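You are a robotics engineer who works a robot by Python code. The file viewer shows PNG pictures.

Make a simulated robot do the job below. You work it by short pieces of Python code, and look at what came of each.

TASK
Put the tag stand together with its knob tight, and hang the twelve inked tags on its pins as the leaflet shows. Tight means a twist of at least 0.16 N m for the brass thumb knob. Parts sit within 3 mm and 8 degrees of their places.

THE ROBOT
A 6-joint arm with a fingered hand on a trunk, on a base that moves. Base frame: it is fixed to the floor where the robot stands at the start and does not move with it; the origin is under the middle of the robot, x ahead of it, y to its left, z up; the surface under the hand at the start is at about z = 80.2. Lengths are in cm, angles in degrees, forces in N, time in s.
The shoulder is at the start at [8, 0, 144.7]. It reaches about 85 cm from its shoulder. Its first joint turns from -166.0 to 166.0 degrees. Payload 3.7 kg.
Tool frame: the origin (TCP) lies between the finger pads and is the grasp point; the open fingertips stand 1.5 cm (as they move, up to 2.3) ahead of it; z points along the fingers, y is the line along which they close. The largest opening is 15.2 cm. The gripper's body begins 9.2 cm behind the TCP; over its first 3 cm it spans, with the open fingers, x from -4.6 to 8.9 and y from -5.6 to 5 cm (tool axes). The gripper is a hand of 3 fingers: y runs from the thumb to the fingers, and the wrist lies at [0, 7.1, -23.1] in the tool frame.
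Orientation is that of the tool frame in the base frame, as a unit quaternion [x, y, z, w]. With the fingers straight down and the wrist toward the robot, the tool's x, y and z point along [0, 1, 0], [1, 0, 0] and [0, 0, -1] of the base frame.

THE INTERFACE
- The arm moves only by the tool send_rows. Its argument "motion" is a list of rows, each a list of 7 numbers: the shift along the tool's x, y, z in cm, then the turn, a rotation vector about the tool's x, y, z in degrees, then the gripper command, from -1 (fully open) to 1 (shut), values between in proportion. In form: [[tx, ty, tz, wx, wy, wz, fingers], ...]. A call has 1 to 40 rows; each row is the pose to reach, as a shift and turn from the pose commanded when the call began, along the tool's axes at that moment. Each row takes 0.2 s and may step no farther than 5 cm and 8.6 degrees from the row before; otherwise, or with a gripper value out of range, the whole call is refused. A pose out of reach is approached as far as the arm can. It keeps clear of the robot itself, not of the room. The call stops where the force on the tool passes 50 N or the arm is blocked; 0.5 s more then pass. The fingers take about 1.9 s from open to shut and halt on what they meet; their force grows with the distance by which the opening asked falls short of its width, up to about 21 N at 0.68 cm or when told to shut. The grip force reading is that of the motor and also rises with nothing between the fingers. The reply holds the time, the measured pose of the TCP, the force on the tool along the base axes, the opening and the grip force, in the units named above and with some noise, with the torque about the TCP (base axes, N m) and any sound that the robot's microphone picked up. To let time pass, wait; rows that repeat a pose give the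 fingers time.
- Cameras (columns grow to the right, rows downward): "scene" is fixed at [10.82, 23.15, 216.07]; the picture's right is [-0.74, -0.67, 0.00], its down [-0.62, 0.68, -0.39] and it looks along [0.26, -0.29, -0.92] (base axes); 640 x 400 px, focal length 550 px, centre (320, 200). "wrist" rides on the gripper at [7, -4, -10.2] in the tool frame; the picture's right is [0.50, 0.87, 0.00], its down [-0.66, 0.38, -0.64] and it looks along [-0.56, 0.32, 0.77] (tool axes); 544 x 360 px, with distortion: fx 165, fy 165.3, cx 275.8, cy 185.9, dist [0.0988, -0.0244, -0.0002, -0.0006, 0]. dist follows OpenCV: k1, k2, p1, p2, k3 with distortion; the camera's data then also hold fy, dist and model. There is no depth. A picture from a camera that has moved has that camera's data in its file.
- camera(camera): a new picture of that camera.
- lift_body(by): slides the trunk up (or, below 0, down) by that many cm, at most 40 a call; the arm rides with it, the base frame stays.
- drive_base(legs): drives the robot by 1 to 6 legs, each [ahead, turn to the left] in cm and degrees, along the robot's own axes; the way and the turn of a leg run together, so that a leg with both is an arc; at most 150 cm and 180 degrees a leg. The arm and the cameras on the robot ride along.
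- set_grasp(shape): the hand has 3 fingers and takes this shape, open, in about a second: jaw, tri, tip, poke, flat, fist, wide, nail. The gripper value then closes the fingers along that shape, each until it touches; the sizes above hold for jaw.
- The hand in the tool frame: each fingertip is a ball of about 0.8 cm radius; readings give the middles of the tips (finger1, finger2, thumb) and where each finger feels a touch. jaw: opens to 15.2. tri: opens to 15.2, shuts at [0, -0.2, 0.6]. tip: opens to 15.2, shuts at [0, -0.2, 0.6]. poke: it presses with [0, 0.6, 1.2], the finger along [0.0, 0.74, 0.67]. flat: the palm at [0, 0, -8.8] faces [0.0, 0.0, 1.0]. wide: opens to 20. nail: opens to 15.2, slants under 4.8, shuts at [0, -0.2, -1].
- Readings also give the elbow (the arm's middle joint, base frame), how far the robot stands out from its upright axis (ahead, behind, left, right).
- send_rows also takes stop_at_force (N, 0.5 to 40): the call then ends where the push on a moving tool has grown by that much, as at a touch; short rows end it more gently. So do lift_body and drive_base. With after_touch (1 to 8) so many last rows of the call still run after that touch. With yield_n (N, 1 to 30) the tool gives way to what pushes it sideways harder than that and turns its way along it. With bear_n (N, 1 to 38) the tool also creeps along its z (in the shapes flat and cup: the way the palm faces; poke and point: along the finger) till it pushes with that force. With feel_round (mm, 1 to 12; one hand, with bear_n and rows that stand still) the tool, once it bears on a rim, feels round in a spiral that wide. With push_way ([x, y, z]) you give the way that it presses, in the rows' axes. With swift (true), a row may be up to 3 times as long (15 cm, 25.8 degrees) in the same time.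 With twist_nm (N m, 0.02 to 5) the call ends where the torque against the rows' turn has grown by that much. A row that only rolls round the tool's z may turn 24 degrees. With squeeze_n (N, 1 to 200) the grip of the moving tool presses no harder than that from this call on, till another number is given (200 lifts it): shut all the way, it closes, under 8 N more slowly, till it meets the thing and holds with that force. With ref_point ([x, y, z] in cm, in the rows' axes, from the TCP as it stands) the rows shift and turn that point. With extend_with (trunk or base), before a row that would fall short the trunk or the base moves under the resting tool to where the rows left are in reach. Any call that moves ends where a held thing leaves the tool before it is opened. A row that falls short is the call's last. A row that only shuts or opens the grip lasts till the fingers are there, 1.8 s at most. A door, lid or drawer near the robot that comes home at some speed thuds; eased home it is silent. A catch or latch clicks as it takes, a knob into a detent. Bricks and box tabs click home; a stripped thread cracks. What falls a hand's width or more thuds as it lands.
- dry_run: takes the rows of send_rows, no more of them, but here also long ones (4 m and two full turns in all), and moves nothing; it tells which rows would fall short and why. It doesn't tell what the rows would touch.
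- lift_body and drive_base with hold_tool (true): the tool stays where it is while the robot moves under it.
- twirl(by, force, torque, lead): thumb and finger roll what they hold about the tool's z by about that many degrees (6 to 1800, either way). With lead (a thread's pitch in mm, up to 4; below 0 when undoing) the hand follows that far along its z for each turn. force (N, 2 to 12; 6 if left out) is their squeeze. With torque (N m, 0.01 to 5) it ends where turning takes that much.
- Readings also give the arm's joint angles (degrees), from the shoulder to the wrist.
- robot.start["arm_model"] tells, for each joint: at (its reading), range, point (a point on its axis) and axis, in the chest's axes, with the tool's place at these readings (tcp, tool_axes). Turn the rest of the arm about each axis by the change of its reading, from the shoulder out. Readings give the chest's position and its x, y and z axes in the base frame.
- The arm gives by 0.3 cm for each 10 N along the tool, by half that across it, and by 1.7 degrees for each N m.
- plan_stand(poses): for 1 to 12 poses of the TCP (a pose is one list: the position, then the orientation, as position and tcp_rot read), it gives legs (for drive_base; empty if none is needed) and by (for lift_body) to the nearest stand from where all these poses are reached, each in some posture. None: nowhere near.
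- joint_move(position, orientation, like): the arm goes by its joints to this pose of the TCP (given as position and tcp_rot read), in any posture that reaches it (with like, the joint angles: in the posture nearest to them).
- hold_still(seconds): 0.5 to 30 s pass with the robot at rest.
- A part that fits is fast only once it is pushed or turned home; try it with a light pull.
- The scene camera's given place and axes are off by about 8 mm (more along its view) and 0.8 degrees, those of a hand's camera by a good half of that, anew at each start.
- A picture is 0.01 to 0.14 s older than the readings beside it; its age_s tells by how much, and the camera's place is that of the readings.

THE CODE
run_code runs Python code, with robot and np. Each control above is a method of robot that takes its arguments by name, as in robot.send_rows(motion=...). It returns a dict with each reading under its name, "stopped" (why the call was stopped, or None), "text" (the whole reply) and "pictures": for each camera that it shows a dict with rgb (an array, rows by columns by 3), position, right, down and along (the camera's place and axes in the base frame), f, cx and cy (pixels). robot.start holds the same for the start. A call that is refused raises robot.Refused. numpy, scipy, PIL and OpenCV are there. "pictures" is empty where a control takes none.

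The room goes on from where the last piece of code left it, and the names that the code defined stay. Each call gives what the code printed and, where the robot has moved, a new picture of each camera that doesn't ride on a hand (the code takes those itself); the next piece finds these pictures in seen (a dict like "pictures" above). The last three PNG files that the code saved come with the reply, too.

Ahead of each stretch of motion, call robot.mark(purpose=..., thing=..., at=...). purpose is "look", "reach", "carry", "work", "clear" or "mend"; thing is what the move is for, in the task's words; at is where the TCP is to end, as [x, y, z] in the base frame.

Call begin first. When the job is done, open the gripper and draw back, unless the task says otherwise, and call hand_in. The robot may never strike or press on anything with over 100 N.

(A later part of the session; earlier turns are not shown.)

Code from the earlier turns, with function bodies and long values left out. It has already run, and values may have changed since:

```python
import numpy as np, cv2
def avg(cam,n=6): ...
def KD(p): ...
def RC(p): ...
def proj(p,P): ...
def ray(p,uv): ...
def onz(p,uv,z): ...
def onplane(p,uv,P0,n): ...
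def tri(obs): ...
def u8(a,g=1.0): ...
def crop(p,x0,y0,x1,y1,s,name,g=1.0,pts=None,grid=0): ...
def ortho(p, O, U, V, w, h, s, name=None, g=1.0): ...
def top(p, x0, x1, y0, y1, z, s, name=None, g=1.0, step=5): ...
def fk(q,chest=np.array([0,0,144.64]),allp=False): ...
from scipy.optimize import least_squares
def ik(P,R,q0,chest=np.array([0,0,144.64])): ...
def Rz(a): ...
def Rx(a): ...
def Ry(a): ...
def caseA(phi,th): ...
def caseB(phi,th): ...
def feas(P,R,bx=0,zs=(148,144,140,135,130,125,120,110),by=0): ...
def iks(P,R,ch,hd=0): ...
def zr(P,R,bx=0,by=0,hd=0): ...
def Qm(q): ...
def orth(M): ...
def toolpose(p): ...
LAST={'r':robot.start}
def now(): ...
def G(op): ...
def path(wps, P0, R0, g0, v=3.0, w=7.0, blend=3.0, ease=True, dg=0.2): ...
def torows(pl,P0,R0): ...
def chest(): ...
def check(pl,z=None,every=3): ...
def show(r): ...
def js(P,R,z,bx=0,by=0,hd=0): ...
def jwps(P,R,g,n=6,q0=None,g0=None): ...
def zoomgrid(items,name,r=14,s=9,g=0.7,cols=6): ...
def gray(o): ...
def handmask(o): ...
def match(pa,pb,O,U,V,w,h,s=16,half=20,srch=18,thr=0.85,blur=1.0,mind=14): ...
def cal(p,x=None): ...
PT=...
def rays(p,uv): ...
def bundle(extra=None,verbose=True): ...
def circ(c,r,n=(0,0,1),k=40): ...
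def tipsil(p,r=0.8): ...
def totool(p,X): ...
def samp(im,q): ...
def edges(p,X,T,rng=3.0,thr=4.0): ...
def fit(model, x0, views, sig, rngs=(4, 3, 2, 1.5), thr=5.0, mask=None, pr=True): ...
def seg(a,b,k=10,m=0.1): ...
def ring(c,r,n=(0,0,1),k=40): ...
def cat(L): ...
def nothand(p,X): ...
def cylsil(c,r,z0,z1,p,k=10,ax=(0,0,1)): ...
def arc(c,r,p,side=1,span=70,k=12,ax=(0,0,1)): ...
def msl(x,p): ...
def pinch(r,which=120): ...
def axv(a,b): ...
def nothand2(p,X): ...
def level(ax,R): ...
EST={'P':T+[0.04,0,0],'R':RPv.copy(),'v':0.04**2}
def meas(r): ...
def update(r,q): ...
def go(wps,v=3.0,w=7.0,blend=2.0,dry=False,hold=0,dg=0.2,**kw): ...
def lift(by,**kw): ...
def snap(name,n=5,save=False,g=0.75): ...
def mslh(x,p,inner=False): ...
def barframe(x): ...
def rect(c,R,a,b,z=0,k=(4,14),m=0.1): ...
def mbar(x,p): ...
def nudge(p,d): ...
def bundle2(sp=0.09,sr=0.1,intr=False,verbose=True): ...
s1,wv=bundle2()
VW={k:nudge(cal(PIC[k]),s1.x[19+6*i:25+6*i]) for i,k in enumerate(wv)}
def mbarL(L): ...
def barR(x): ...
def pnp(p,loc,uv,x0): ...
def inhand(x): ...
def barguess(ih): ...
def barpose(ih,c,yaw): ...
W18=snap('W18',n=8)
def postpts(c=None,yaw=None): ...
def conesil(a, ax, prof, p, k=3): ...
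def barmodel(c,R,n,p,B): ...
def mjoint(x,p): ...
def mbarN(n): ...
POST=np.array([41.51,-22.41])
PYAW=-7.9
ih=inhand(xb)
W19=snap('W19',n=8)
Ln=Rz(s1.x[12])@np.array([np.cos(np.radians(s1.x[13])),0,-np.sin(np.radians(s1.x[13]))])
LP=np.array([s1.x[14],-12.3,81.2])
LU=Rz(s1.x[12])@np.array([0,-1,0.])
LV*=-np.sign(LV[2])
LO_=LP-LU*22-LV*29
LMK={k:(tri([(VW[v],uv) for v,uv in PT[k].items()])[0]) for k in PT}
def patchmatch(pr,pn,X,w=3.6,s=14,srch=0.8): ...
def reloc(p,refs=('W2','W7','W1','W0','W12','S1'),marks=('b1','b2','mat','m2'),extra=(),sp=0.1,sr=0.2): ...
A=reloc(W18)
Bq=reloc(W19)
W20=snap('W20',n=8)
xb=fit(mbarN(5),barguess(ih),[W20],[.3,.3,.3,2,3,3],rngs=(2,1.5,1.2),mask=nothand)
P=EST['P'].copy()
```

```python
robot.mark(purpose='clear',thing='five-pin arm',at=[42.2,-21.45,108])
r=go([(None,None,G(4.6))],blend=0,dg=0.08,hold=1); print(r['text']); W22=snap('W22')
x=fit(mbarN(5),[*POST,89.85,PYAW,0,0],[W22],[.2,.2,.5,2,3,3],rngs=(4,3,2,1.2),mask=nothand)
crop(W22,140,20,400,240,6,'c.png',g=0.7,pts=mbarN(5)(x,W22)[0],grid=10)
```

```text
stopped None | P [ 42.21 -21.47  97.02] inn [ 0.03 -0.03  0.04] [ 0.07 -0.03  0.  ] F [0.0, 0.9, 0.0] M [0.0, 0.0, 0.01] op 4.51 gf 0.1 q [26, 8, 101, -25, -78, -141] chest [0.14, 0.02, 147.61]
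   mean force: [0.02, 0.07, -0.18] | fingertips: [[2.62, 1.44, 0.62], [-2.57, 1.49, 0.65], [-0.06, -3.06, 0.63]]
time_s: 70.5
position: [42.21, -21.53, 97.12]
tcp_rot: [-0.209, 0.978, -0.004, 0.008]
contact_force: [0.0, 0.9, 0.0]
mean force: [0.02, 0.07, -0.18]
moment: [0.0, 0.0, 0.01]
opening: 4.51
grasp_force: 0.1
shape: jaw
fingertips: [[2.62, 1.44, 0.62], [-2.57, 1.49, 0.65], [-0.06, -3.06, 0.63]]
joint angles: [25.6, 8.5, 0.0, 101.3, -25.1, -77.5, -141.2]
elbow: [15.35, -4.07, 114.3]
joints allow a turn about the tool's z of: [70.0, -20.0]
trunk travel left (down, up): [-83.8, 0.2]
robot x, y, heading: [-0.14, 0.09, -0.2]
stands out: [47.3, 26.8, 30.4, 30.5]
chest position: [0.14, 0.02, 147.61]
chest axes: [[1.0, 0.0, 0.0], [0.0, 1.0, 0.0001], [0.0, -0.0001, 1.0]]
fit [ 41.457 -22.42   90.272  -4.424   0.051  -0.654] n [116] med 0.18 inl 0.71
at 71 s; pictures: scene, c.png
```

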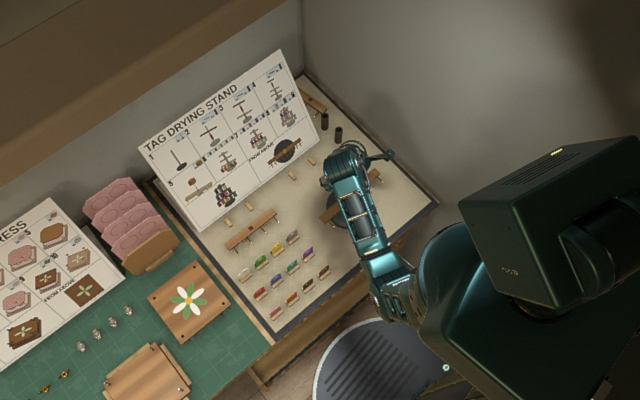

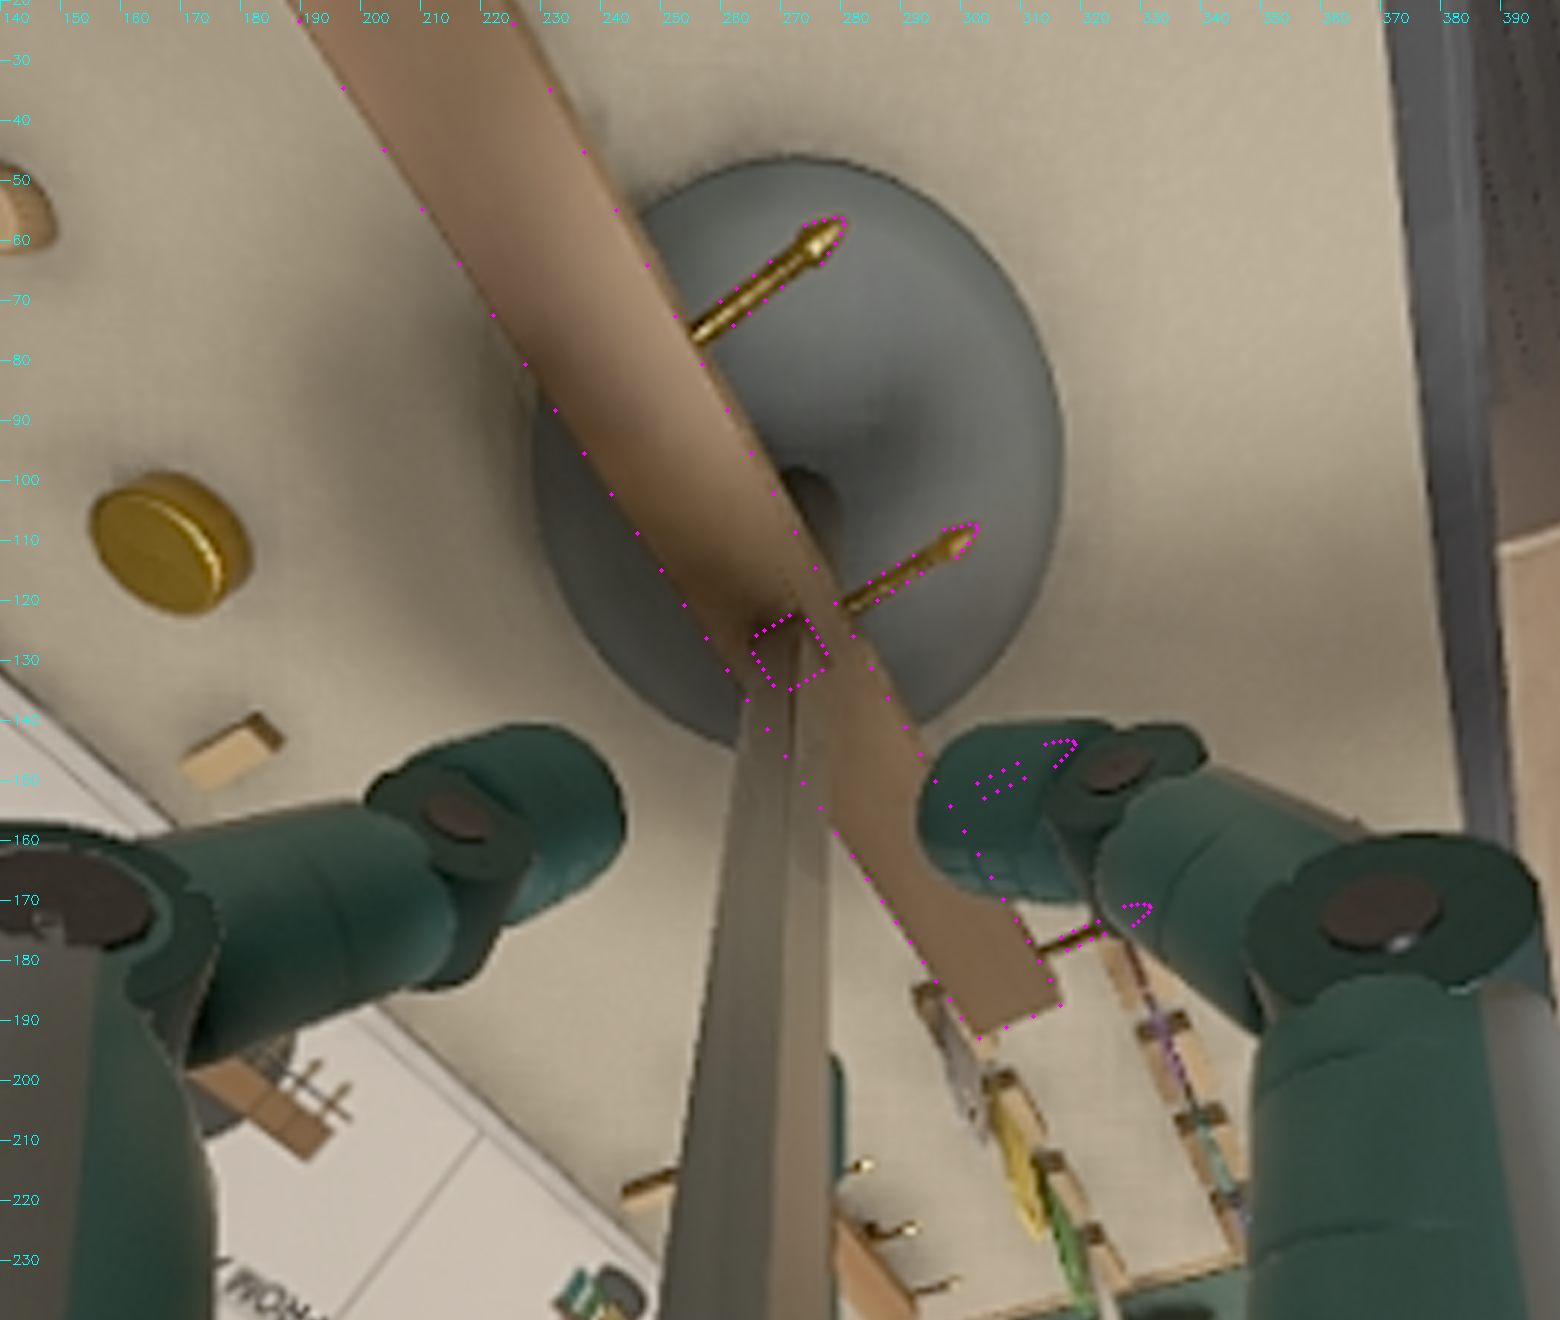

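```python
B5s=x.copy()
RS=caseA(-90,46)@Rz(120)
Pg=np.array([57.12,-36.25,85.95])-RS@pinch(1.95); print(Pg,[js(Pg,RS,z) for z in(138,136,134,132)])
P=EST['P'].copy()
wp=[(P+[0,0,10.8],None,None),((49,-25,108.5),caseA(-100,18)@Rz(120),None),(Pg+[0,1,19],RS,G(4.0)),(Pg+[0,0,17.5],None,None)]
pl=go(wp,dry=True)
```

```text
[ 57.11998762 -35.14111911  85.66545415] [' 29, -94, -32,-113', ' 42, -80, -32,-130', ' 50, -71, -34,-141', ' 57, -64, -36,-150']
0 [ 42.2 -21.5  97.8] [[26, 9, 103, -25, -79, -142]] elbow [ 16.  -4. 114.]
3 [ 42.3 -21.5 105.8] [[26, 14, 114, -25, -94, -149]] elbow [ 19.  -5. 115.]
6 [ 45.8 -23.3 108.2] [[22, 19, 110, -26, -89, -162]] elbow [ 21.  -5. 116.]
9 [ 50.7 -26.9 107.7] [] elbow 
10 [ 52.6 -29.  106.8] [] elbow 
12 [ 56.2 -33.2 104.8] [[19, 26, 73, -50, -45, -165], [19, 26, 73, 130, 45, 15]] elbow [ 25.  -6. 119.]
14 [ 57.1 -35.1 103.2] [[21, 29, 63, -59, -38, -157], [21, 29, 63, 121, 38, 23]] elbow [ 26.  -7. 119.]
15 every row is in reach
fingertips at the last pose, as now bent (base frame): [[54.5, -36.5, 104.0], [57.1, -33.4, 100.7], [59.8, -36.6, 104.0]]
at 71 s; pictures: scene
```

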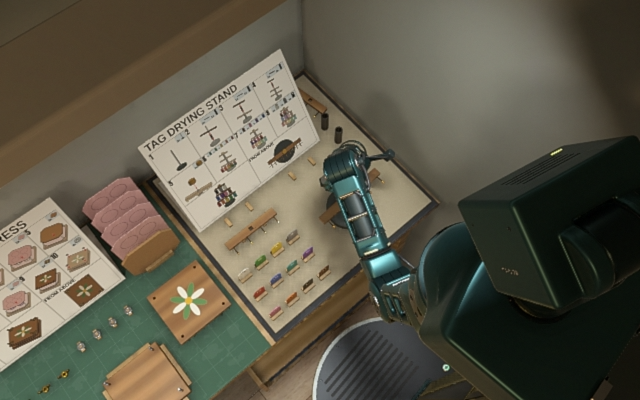

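```python
wp=[(P+[0,0,10.8],None,None),((50,-26,108),caseA(-114,20)@Rz(120),None),(Pg+[0,1,18],RS,G(4.0)),(Pg+[0,0,17],None,None)]
robot.mark(purpose='reach',thing='second sleeve',at=Pg.tolist())
go(wp); lift(-13); W23=snap('W23',save=True)
x=fit(lambda x,p:cat([ring(x[:3],1.03,k=30),ring(x[:3],.755,k=30)]),[57.12,-36.25,87.2],[W23],[.3,.3,.03],rngs=(3,2,1.2),thr=3)
crop(W23,190,100,350,240,8,'c.png',g=0.7,pts=np.vstack([tipsil(W23),circ(x,1.03)]),grid=10)
```

```text
stopped None | P [ 57.09 -35.07 102.7 ] inn [-0.03  0.08  0.04] [-0.08  0.16  0.03] F [0.7, 0.2, -0.1] M [-0.03, 0.02, -0.03] op 3.87 gf 0.1 q [20, 29, 61, -60, -38, -156] chest [0.16, -0.0, 147.61]
   fingertips: [[2.47, 1.48, 0.63], [-2.51, 1.43, 0.6], [-0.03, -2.75, 0.74]]
stopped None | P [ 57.03 -35.07  89.73] inn [-0.08  0.01  0.04] [-0.03 -0.03 -0.04] F [-0.2, -0.3, 0.2] M [0.03, 0.02, -0.01] op 3.87 gf 0.0 q [20, 29, 61, -60, -38, -156] chest [-0.09, 0.02, 134.77]
   fingertips: [[2.47, 1.48, 0.63], [-2.51, 1.43, 0.6], [-0.03, -2.75, 0.74]]
fit [ 57.064 -36.106  87.199] n [60] med 0.18 inl 0.82
at 76 s; pictures: scene, W23.png, c.png
```

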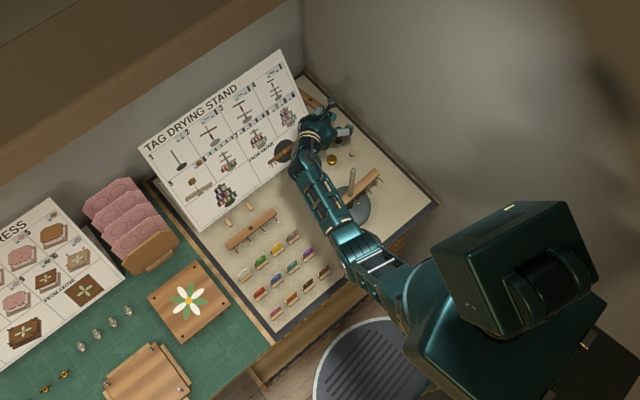

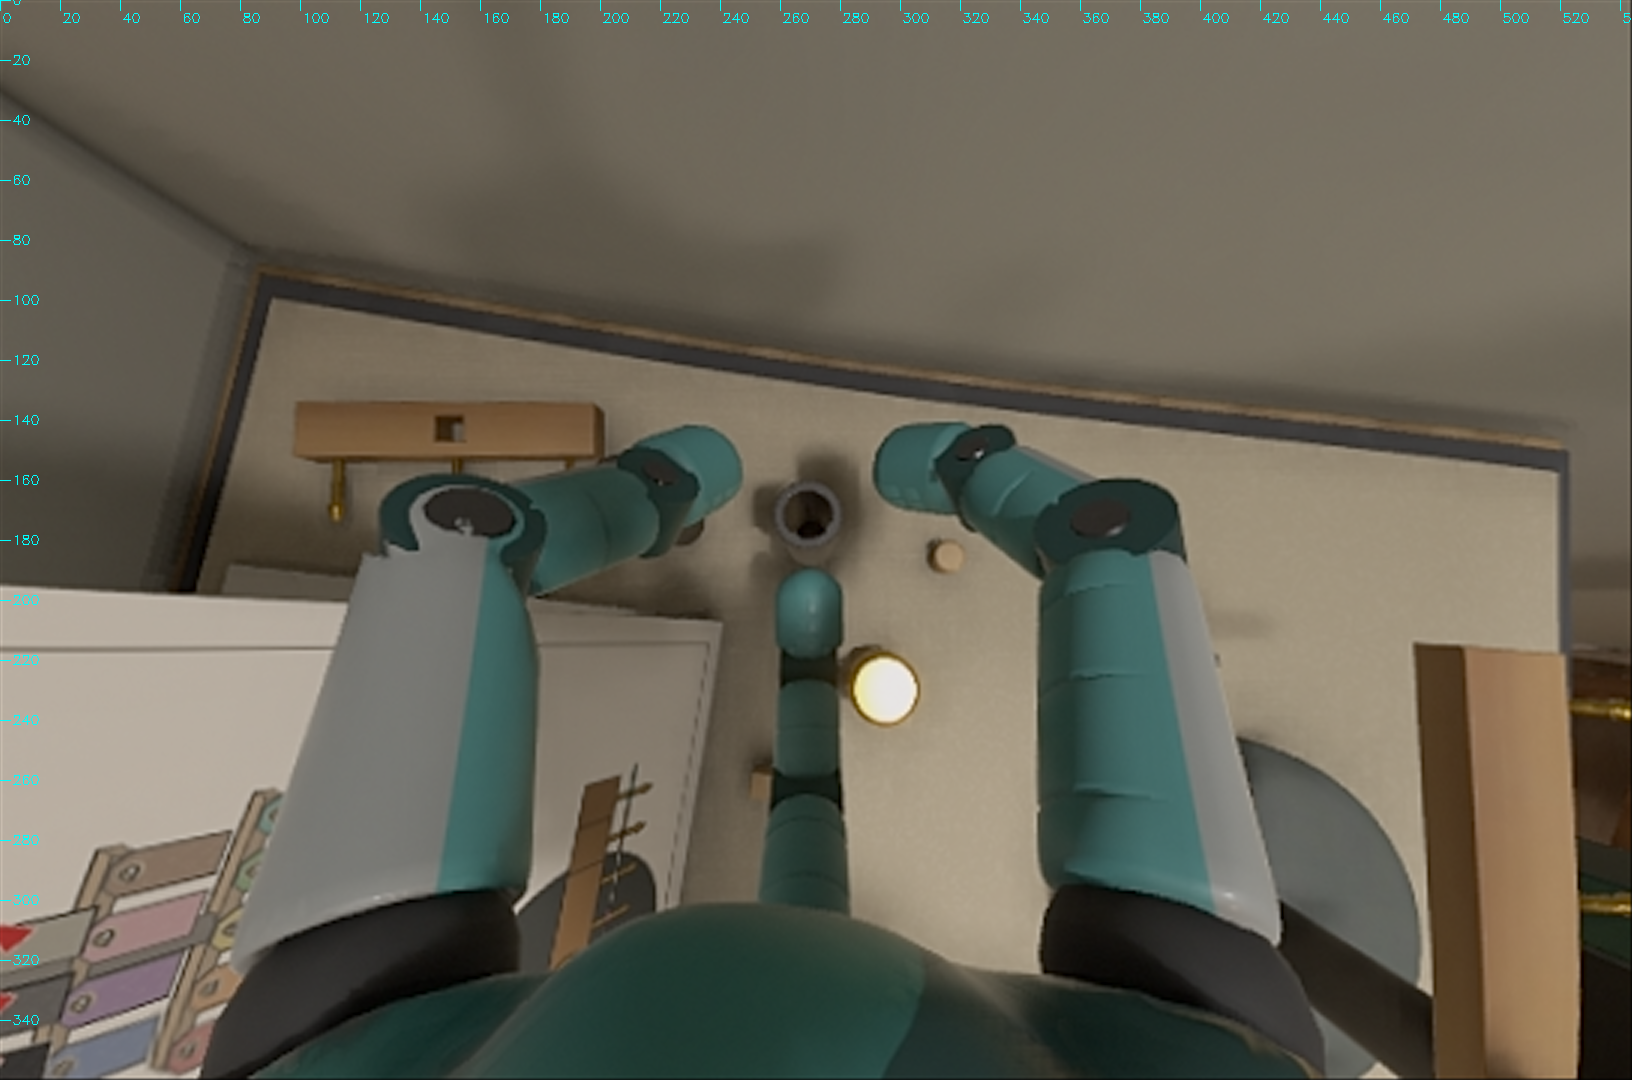

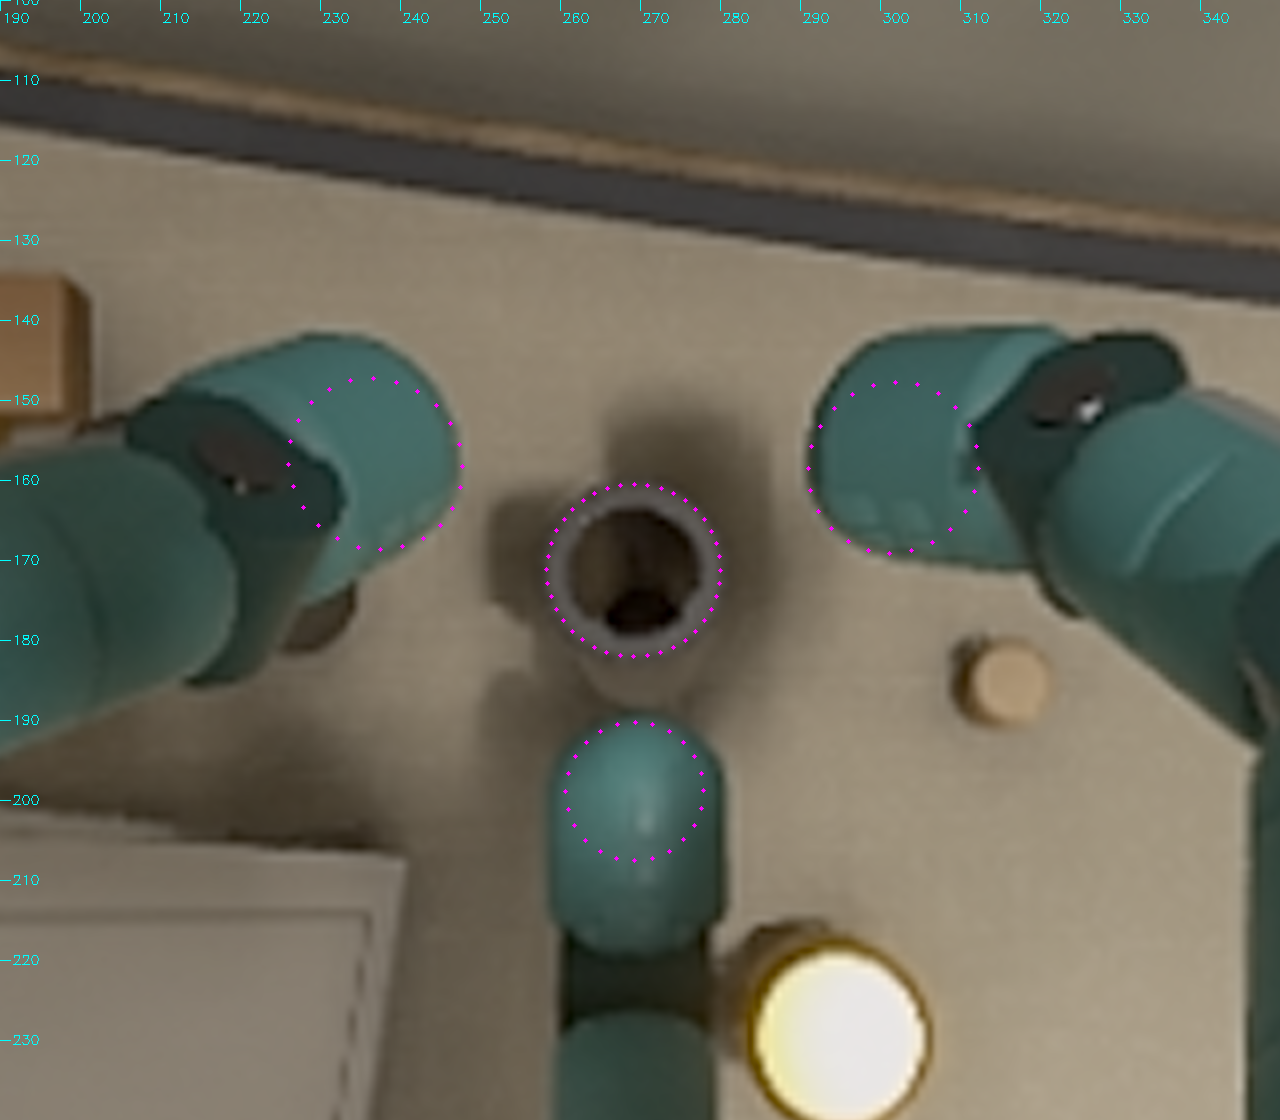

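```python
Pg=np.array([x[0],x[1],85.95])-RS@pinch(2.05)
go([(Pg+[0,0,2.5],RS,None),(Pg,None,None)],v=1.0,blend=1.0)
go([(None,None,G(2.25))],blend=0,dg=0.1,hold=3,squeeze_n=4)
W24=snap('W24'); crop(W24,190,100,350,240,6,'c.png',g=0.7,grid=10)
```

```text
stopped None | P [ 57.06 -34.94  85.58] inn [-0.    0.05 -0.1 ] [-0.06  0.13  0.06] F [0.1, -0.3, 0.1] M [0.02, -0.01, 0.01] op 3.87 gf 0.0 q [20, 31, 48, -75, -34, -138] chest [-0.08, 0.02, 134.78]
   fingertips: [[2.47, 1.48, 0.63], [-2.51, 1.43, 0.6], [-0.03, -2.75, 0.74]]
stopped None | P [ 57.07 -34.93  85.58] inn [0.01 0.02 0.  ] [-0.04  0.05  0.02] F [0.0, 0.6, 0.9] M [0.02, -0.01, 0.01] op 2.53 gf 3.9 q [20, 31, 48, -75, -34, -138] chest [-0.1, 0.03, 134.78]
   mean force: [-0.2, 0.11, 0.4] | fingertips: [[1.69, 0.99, 0.45], [-1.33, 0.8, 0.44], [0.0, -1.97, 0.69]] | touch: [[1.32, 0.52, 0.45], -, [0.36, -1.51, 0.71]]
at 80 s; pictures: scene, c.png
```

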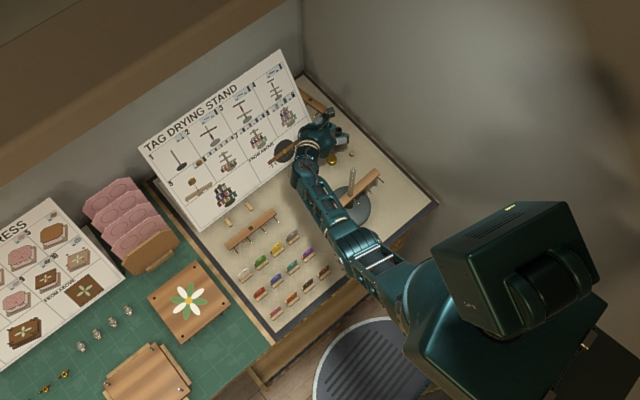

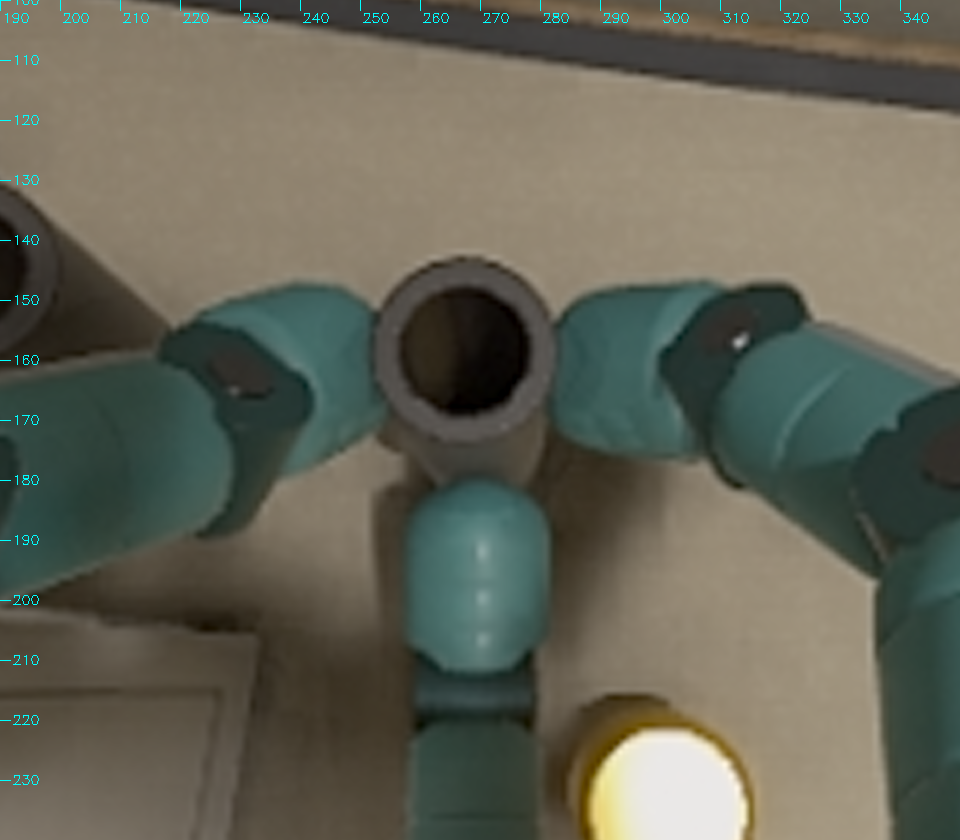

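```python
st=EST['R'].T@(np.array([x[0],x[1],87.2])-EST['P']); sb=st+EST['R'].T@[0,0,-6.15]
robot.mark(purpose='carry',thing='second sleeve',at=[41.8,-21.2,94.8])
lift(LAST['r']['trunk travel left (down, up)'][1]-0.2)
POST=np.array([41.44,-22.46])
RP=caseA(-110,46)@Rz(120)
lat=Rz(-110)@np.array([0,-1,0.]); fw=Rz(-110)@np.array([1,0,0.])
Pv=np.r_[POST,107.3]-lat*2.8+fw*0.8-RP@sb
wp=[((53,-31,108),caseA(-106,46)@Rz(120),None),(Pv+[1.5,-1.5,0.3],RP,None),(Pv,None,None)]
go(wp,v=2.5,hold=1); W25=snap('W25',n=8)
x7=fit(lambda x,p:mslh(x,p,True),[*(EST['P']+EST['R']@st),0,0],[W25],[.3,.3,.05,4,4],rngs=(3,2,1.5,1.2),thr=2.5,mask=nothand2)
crop(W25,240,135,320,205,14,'c.png',g=0.8,pts=np.vstack([mslh(x7,W25,True)[0],postpts()]),grid=10)
```

```text
stopped None | P [ 57.12 -34.96  98.5 ] inn [ 0.08 -0.05 -0.12] [0.05 0.01 0.12] F [-0.1, 0.0, -0.3] M [0.01, 0.01, -0.01] op 2.42 gf 4.1 q [20, 31, 48, -75, -34, -138] chest [0.04, 0.03, 147.67]
   fingertips: [[1.58, 0.82, 0.52], [-1.33, 0.8, 0.44], [0.0, -1.97, 0.69]] | touch: [[1.28, 0.48, 0.45], -, [0.3, -1.45, 0.59]]
stopped None | P [ 44.1  -22.72 111.84] inn [-0.1   0.36  0.01] [-0.07 -0.32 -0.  ] F [0.1, 0.5, -0.2] M [0.01, -0.02, -0.01] op 2.32 gf 3.8 q [4, 15, 104, -65, -82, -164] chest [0.02, 0.05, 147.67]
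   fingertips: [[1.73, 0.95, 0.59], [-1.18, 0.71, 0.43], [-0.02, -1.89, 0.56]] | touch: [[1.33, 0.43, 0.57], -, [0.32, -1.35, 0.67]]
fit [ 43.703 -23.755 113.601  -0.285   0.761] n [80] med 0.15 inl 0.86
at 85 s; pictures: scene, c.png
```

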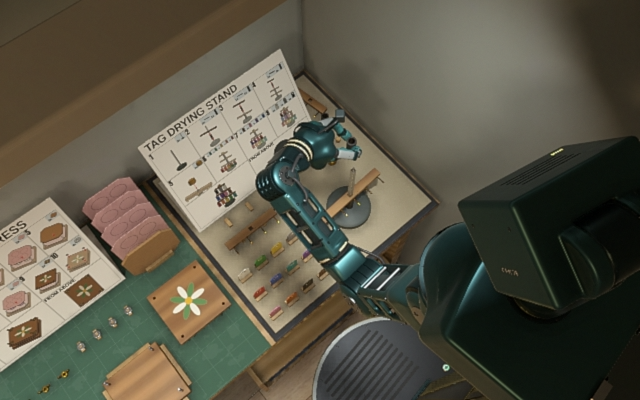

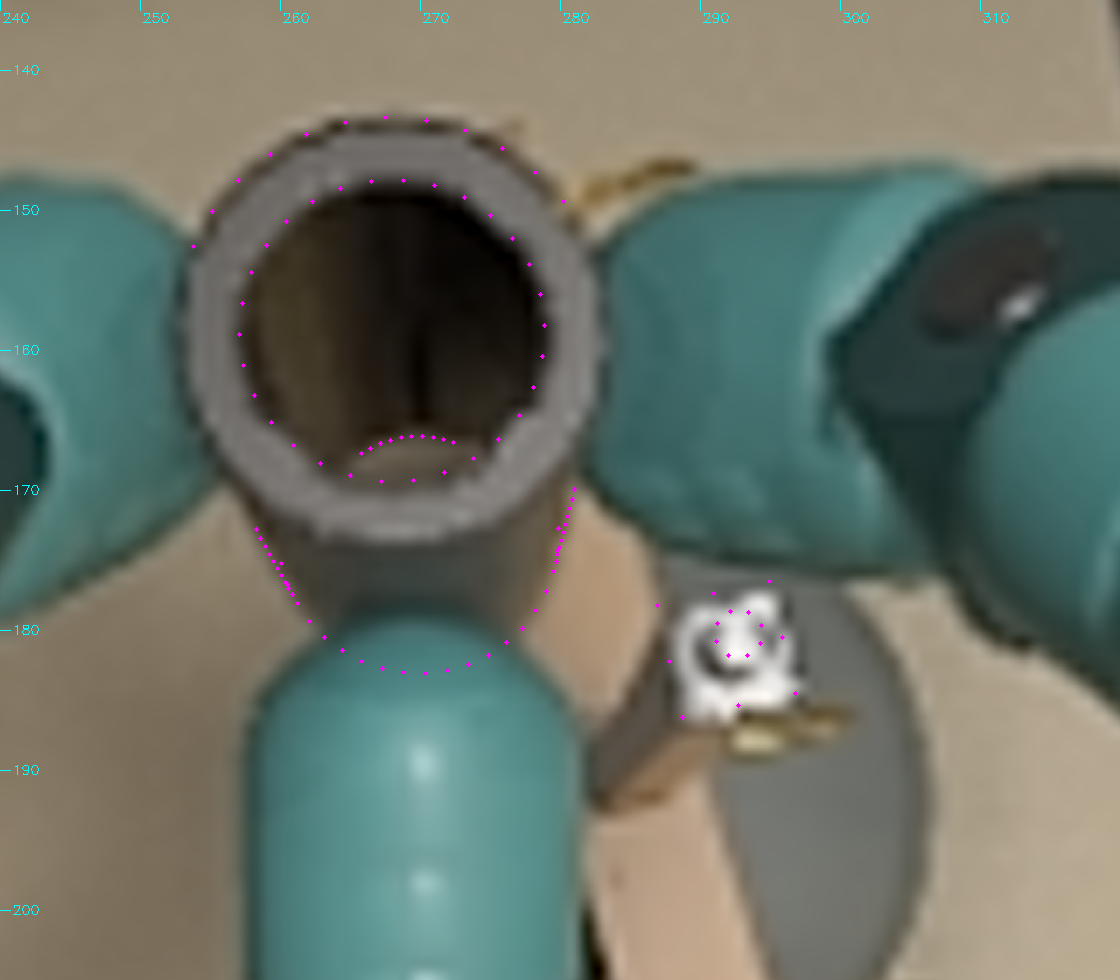

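```python
pc=onz(W25,(292.8,180.75),105.45)[:2]; print(pc)
st=EST['R'].T@(x7[:3]-EST['P']); sb=EST['R'].T@(x7[:3]-axv(*x7[3:])*6.15-EST['P'])
RPv=level(axv(*x7[3:]),EST['R']); print('theta',np.degrees(np.arccos(-RPv[2,2])))
T=np.r_[pc,105.3]-RPv@sb
go([(T+[0,0,1.6],RPv,None),(T+[0,0,0.5],None,None)],v=1.0,blend=1.5)
go([(T+[0,0,-3.0],None,None)],v=0.3,blend=0,stop_at_force=2.0)
W26=snap('W26'); print('mouth',EST['P']+EST['R']@sb)
crop(W26,240,135,305,195,16,'c.png',g=0.8,grid=10,pts=[np.r_[pc,105.45]])
```

```text
[ 41.43987992 -22.40780978]
theta 45.33549338559889
stopped None | P [ 41.87 -21.76 110.2 ] inn [ 0.05 -0.42 -0.01] [-0.02  0.43  0.01] F [0.6, 0.6, 0.8] M [0.02, 0.01, 0.01] op 2.4 gf 4.1 q [3, 11, 107, -65, -83, -163] chest [0.03, 0.05, 147.67]
   fingertips: [[1.73, 0.95, 0.59], [-1.18, 0.71, 0.43], [0.03, -1.88, 0.53]] | touch: [[1.31, 0.43, 0.54], -, [0.34, -1.48, 0.67]]
stopped stopped in row 6: the force on the tool changed by as much as was asked; the commanded pose now lies on the row's line, as far along as the tool got | P [ 41.75 -21.64 109.08] inn [-0.07 -0.29  2.39] [-0.01 -0.02 -0.03] F [0.1, -0.7, -0.5] M [0.0, 0.0, -0.01] op 2.22 gf 2.6 q [3, 10, 105, -65, -82, -161] chest [0.01, 0.04, 147.67]
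   fingertips: [[1.73, 0.95, 0.59], [-1.3, 0.79, 0.39], [0.02, -1.88, 0.58]] | touch: [[1.28, 0.38, 0.55], -, [0.29, -1.41, 0.58]] | stopped in row 6: the force on the tool changed by as much as was asked; the commanded pose now lies on the row's line, as far along as the tool got
mouth [ 41.33588242 -22.70170867 104.68426343]
at 88 s; pictures: scene, c.png
```

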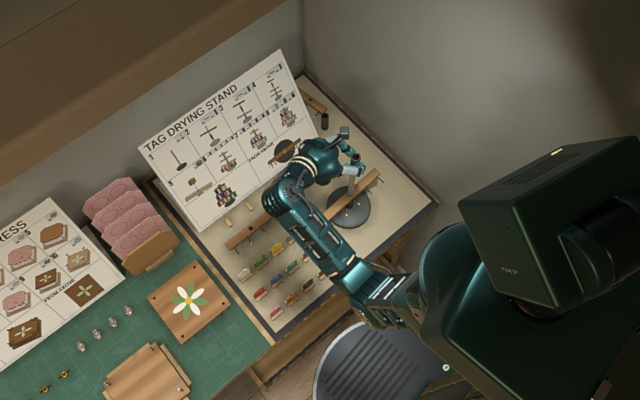

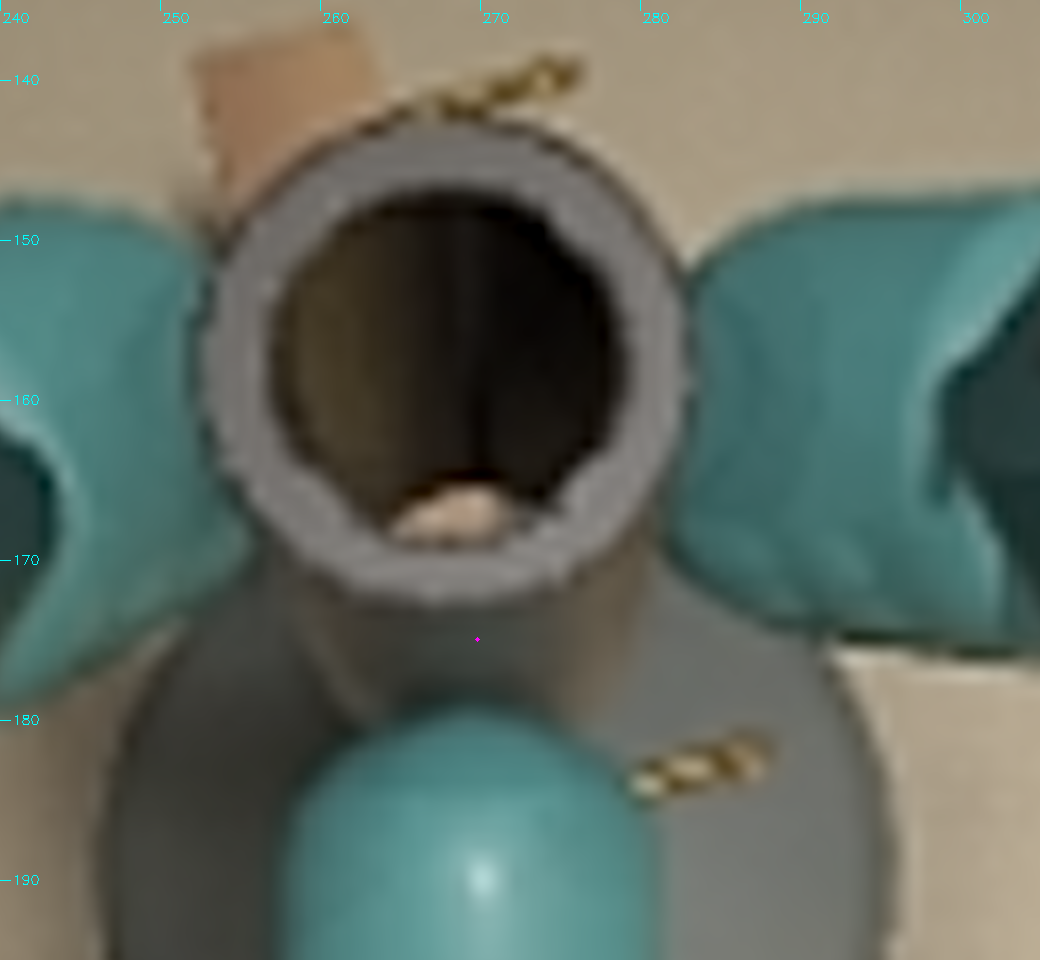

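```python
def footfit(p): return fit(lambda x,p:ring([x[0],x[1],83.05],x[2],k=120),[41.43,-22.5,5.97],[p],[.5,.5,.05],rngs=(3,2,1.2),mask=nothand)
f25=footfit(W25); f26=footfit(W26)
x8=fit(lambda x,p:mslh(x,p,True),[*(EST['P']+EST['R']@st),0,0],[W26],[.3,.3,.05,4,4],rngs=(3,2,1.5,1.2),thr=2.5,mask=nothand2)
m=x8[:3]-axv(*x8[3:])*6.15; print('mouth',m,'post here',pc+(f26-f25)[:2])
```

```text
fit [ 41.499 -22.343   5.948] n [51] med 0.12 inl 0.76
fit [ 41.422 -22.491   5.917] n [73] med 0.11 inl 0.84
fit [ 41.365 -22.747 110.97   -0.129  -0.277] n [77] med 0.23 inl 0.86
mouth [ 41.37927068 -22.71692793 104.82055239] post here [ 41.36295135 -22.55581537]
at 88 s; pictures: none, as the robot has not moved
```

```python
robot.mark(purpose='mend',thing='second sleeve',at=(EST['P']+[0,.23,-2.5]).tolist())
P=EST['P'].copy()
go([(P+[.03,.23,0.05],None,None),(P+[.03,.23,-2.6],None,None)],v=[0.12,0.25],blend=0,stop_at_force=2.0)
W26=snap('W27'); print('mouth',EST['P']+EST['R']@sb)
crop(W26,240,135,305,195,16,'c.png',g=0.8,grid=10,pts=[np.r_[pc,105.45]])
```

```text
stopped None | P [ 41.81 -21.32 106.52] inn [0.05 0.18 0.07] [ 0.03 -0.01  0.01] F [1.3, 0.0, 0.2] M [0.0, -0.02, 0.02] op 2.26 gf 0.5 q [2, 9, 101, -66, -80, -156] chest [0.02, 0.05, 147.67]
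   fingertips: [[1.73, 0.95, 0.59], [-1.6, 0.98, 0.61], [-0.06, -2.0, 0.56]] | touch: [[1.36, 0.4, 0.57], -, [0.41, -1.35, 0.47]]
mouth [ 41.39242983 -22.37528928 102.12004614]
at 91 s; pictures: scene, c.png
```

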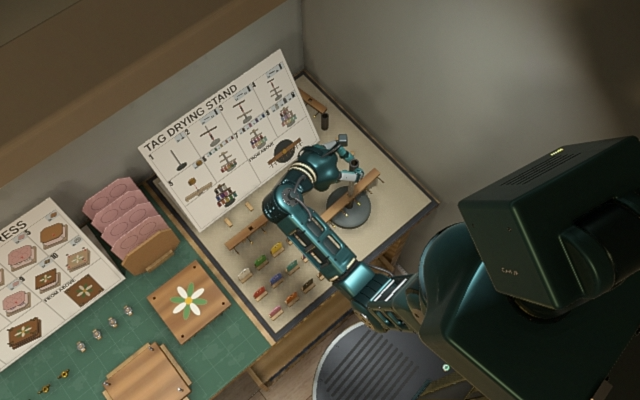

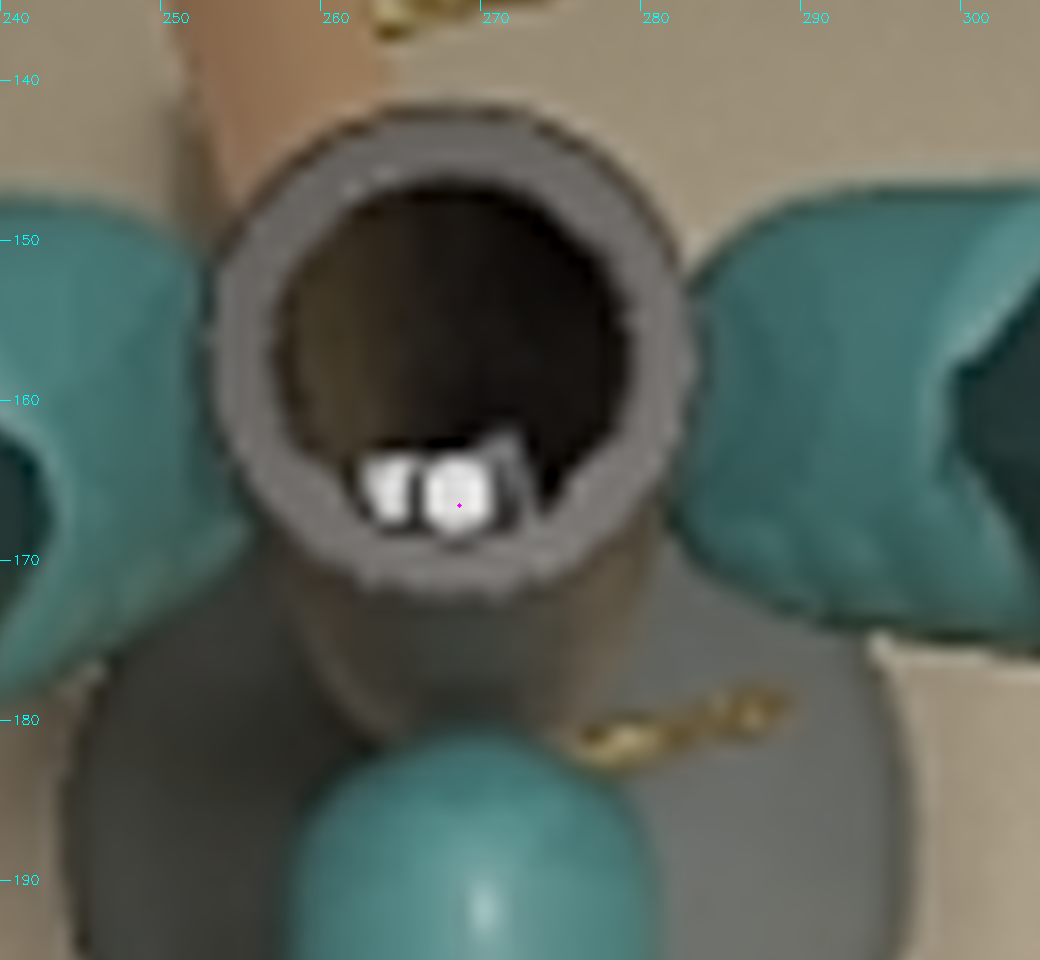

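```python
robot.mark(purpose='carry',thing='second sleeve',at=[41.8,-21.3,94.7])
P=EST['P'].copy()
go([(P+[0,0,-0.6],None,G(1.6)),(P+[0,0,-7.3],None,None)],v=0.5,blend=0,stop_at_force=3.0,squeeze_n=4)
if not LAST['r']['stopped']: lift(-4.6,stop_at_force=3.0)
W28=snap('W28',save=True); print('mouth',EST['P']+EST['R']@sb)
```

```text
stopped None | P [ 41.93 -21.34  99.25] inn [ 0.24 -0.03  0.05] [-0.03  0.01 -0.04] F [-0.1, -0.6, 0.4] M [0.0, -0.01, -0.04] op 2.15 gf 3.8 q [2, 8, 86, -70, -74, -141] chest [0.01, 0.05, 147.67]
   fingertips: [[1.59, 0.9, 0.61], [-1.2, 0.67, 0.46], [-0.06, -2.0, 0.56]] | touch: [[1.24, 0.45, 0.59], -, [0.25, -1.38, 0.57]]
stopped None | P [ 42.02 -21.27  94.69] inn [0.12 0.09 0.06] [-0.01 -0.07  0.01] F [-0.3, 0.8, 1.6] M [-0.05, 0.05, 0.01] op 2.17 gf 4.4 q [2, 8, 86, -70, -74, -141] chest [-0.04, 0.02, 143.26]
   fingertips: [[1.59, 0.9, 0.61], [-1.2, 0.67, 0.46], [-0.06, -2.0, 0.56]] | touch: [[1.28, 0.44, 0.6], -, [0.28, -1.39, 0.61]]
mouth [ 41.60438947 -22.33008153  90.28854064]
at 98 s; pictures: scene, W28.png
```

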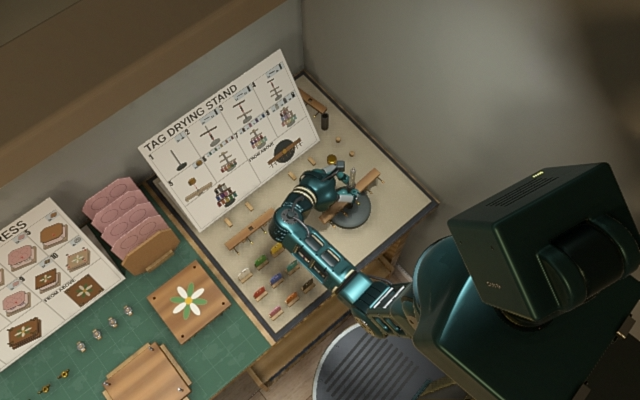

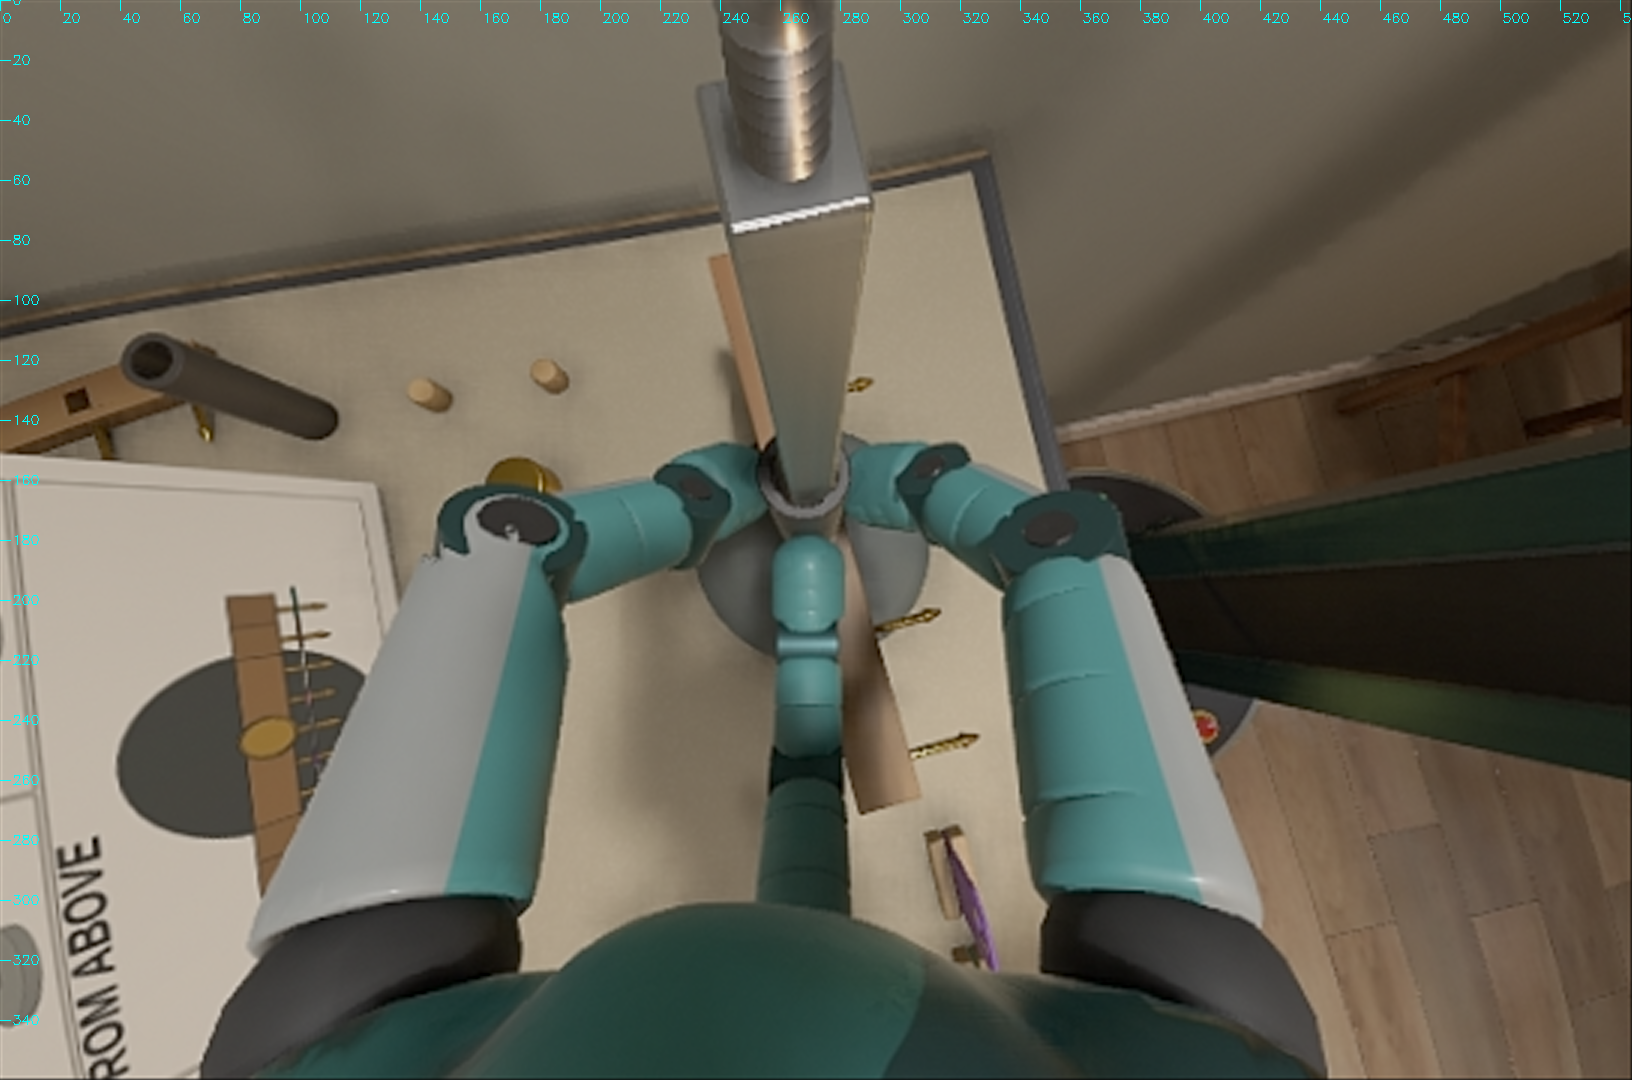

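```python
def mpost(x,p):
    R=Rz(x[3]); c=np.array(x[:3]); o=[rect(c-[0,0,.05],R,.5,.5,0,(6,6),.15)]
    for sx,sy in[(1,1),(-1,1)]: o.append(seg(c+R@[sx*.5,sy*.5,-.5],c+R@[sx*.5,sy*.5,-7],10))
    return cat(o)
xq=fit(mpost,[41.55,-22.35,104.45,-7.8],[W28],[.2,.2,.3,3],rngs=(6,4,2,1.5))
xb5=fit(mbarN(5),[41.55,-22.35,90.25,-4.4,0,0],[W28],[.2,.2,.2,2,1,1],rngs=(3,2,1.2),mask=nothand)
crop(W28,200,0,340,280,5,'c.png',g=0.7,pts=np.vstack([mpost(xq,W28)[0],mbarN(5)(xb5,W28)[0]]),grid=10)
c=np.array([56.40,-0.60,83.07]); Rb=Rz(-7.65); RB=caseA(-7.65,0)@Rz(-120)
Pg=c+Rb@np.array([0.65,0,0]); Pg[2]=82.95
P=EST['P'].copy()
robot.mark(purpose='clear',thing='second sleeve',at=(P-fw*5+[0,0,2]).tolist())
go([(None,None,G(4.6))],blend=0,dg=0.15)
robot.mark(purpose='reach',thing='four-pin arm',at=Pg.tolist())
wp=[(P-fw*4+[0,0,1],None,None),(P-fw*9+[2,0,1.5],None,None),(Pg+[-1.0,-1,9],RB,G(4.3)),(Pg+[0,0,4],None,None)]
go(wp,hold=1); W29=snap('W29')
xb=fit(mbarN(4),[*c,-7.65,0,0],[W29],[.3,.3,.05,2,.2,.2],rngs=(3,2,1.2),mask=nothand)
crop(W29,100,0,544,300,3.5,'c2.png',g=0.7,pts=mbarN(4)(xb,W29)[0],grid=20)
```

```text
fit [ 41.516 -22.46  104.41   -7.736] n [41] med 0.2 inl 0.71
fit [ 41.547 -22.358  90.292  -4.53    0.075   0.574] n [97] med 0.23 inl 0.8
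stopped None | P [ 41.99 -21.28  94.67] inn [-0.07 -0.02 -0.05] [ 0.05 -0.    0.03] F [0.8, -0.7, 0.3] M [0.01, -0.01, -0.02] op 4.42 gf 0.1 q [2, 8, 86, -70, -74, -141] chest [-0.02, 0.02, 143.25]
   mean force: [-0.06, 0.06, 0.67] | fingertips: [[2.76, 1.68, 0.63], [-2.71, 1.53, 0.66], [-0.05, -3.08, 0.6]]
stopped None | P [56.98 -0.71 87.01] inn [-0.07 -0.02  0.06] [-0.05 -0.26  0.29] F [-0.6, 0.3, -0.8] M [0.01, 0.02, -0.03] op 4.32 gf 0.1 q [-7, 31, 53, -40, -76, -98] chest [-0.02, 0.02, 143.25]
   fingertips: [[2.63, 1.53, 0.58], [-2.54, 1.49, 0.63], [0.01, -2.96, 0.61]]
fit [56.5   -0.648 83.212 -7.64   0.03   0.075] n [140] med 0.16 inl 0.84
at 103 s; pictures: scene, c.png, c2.png
```

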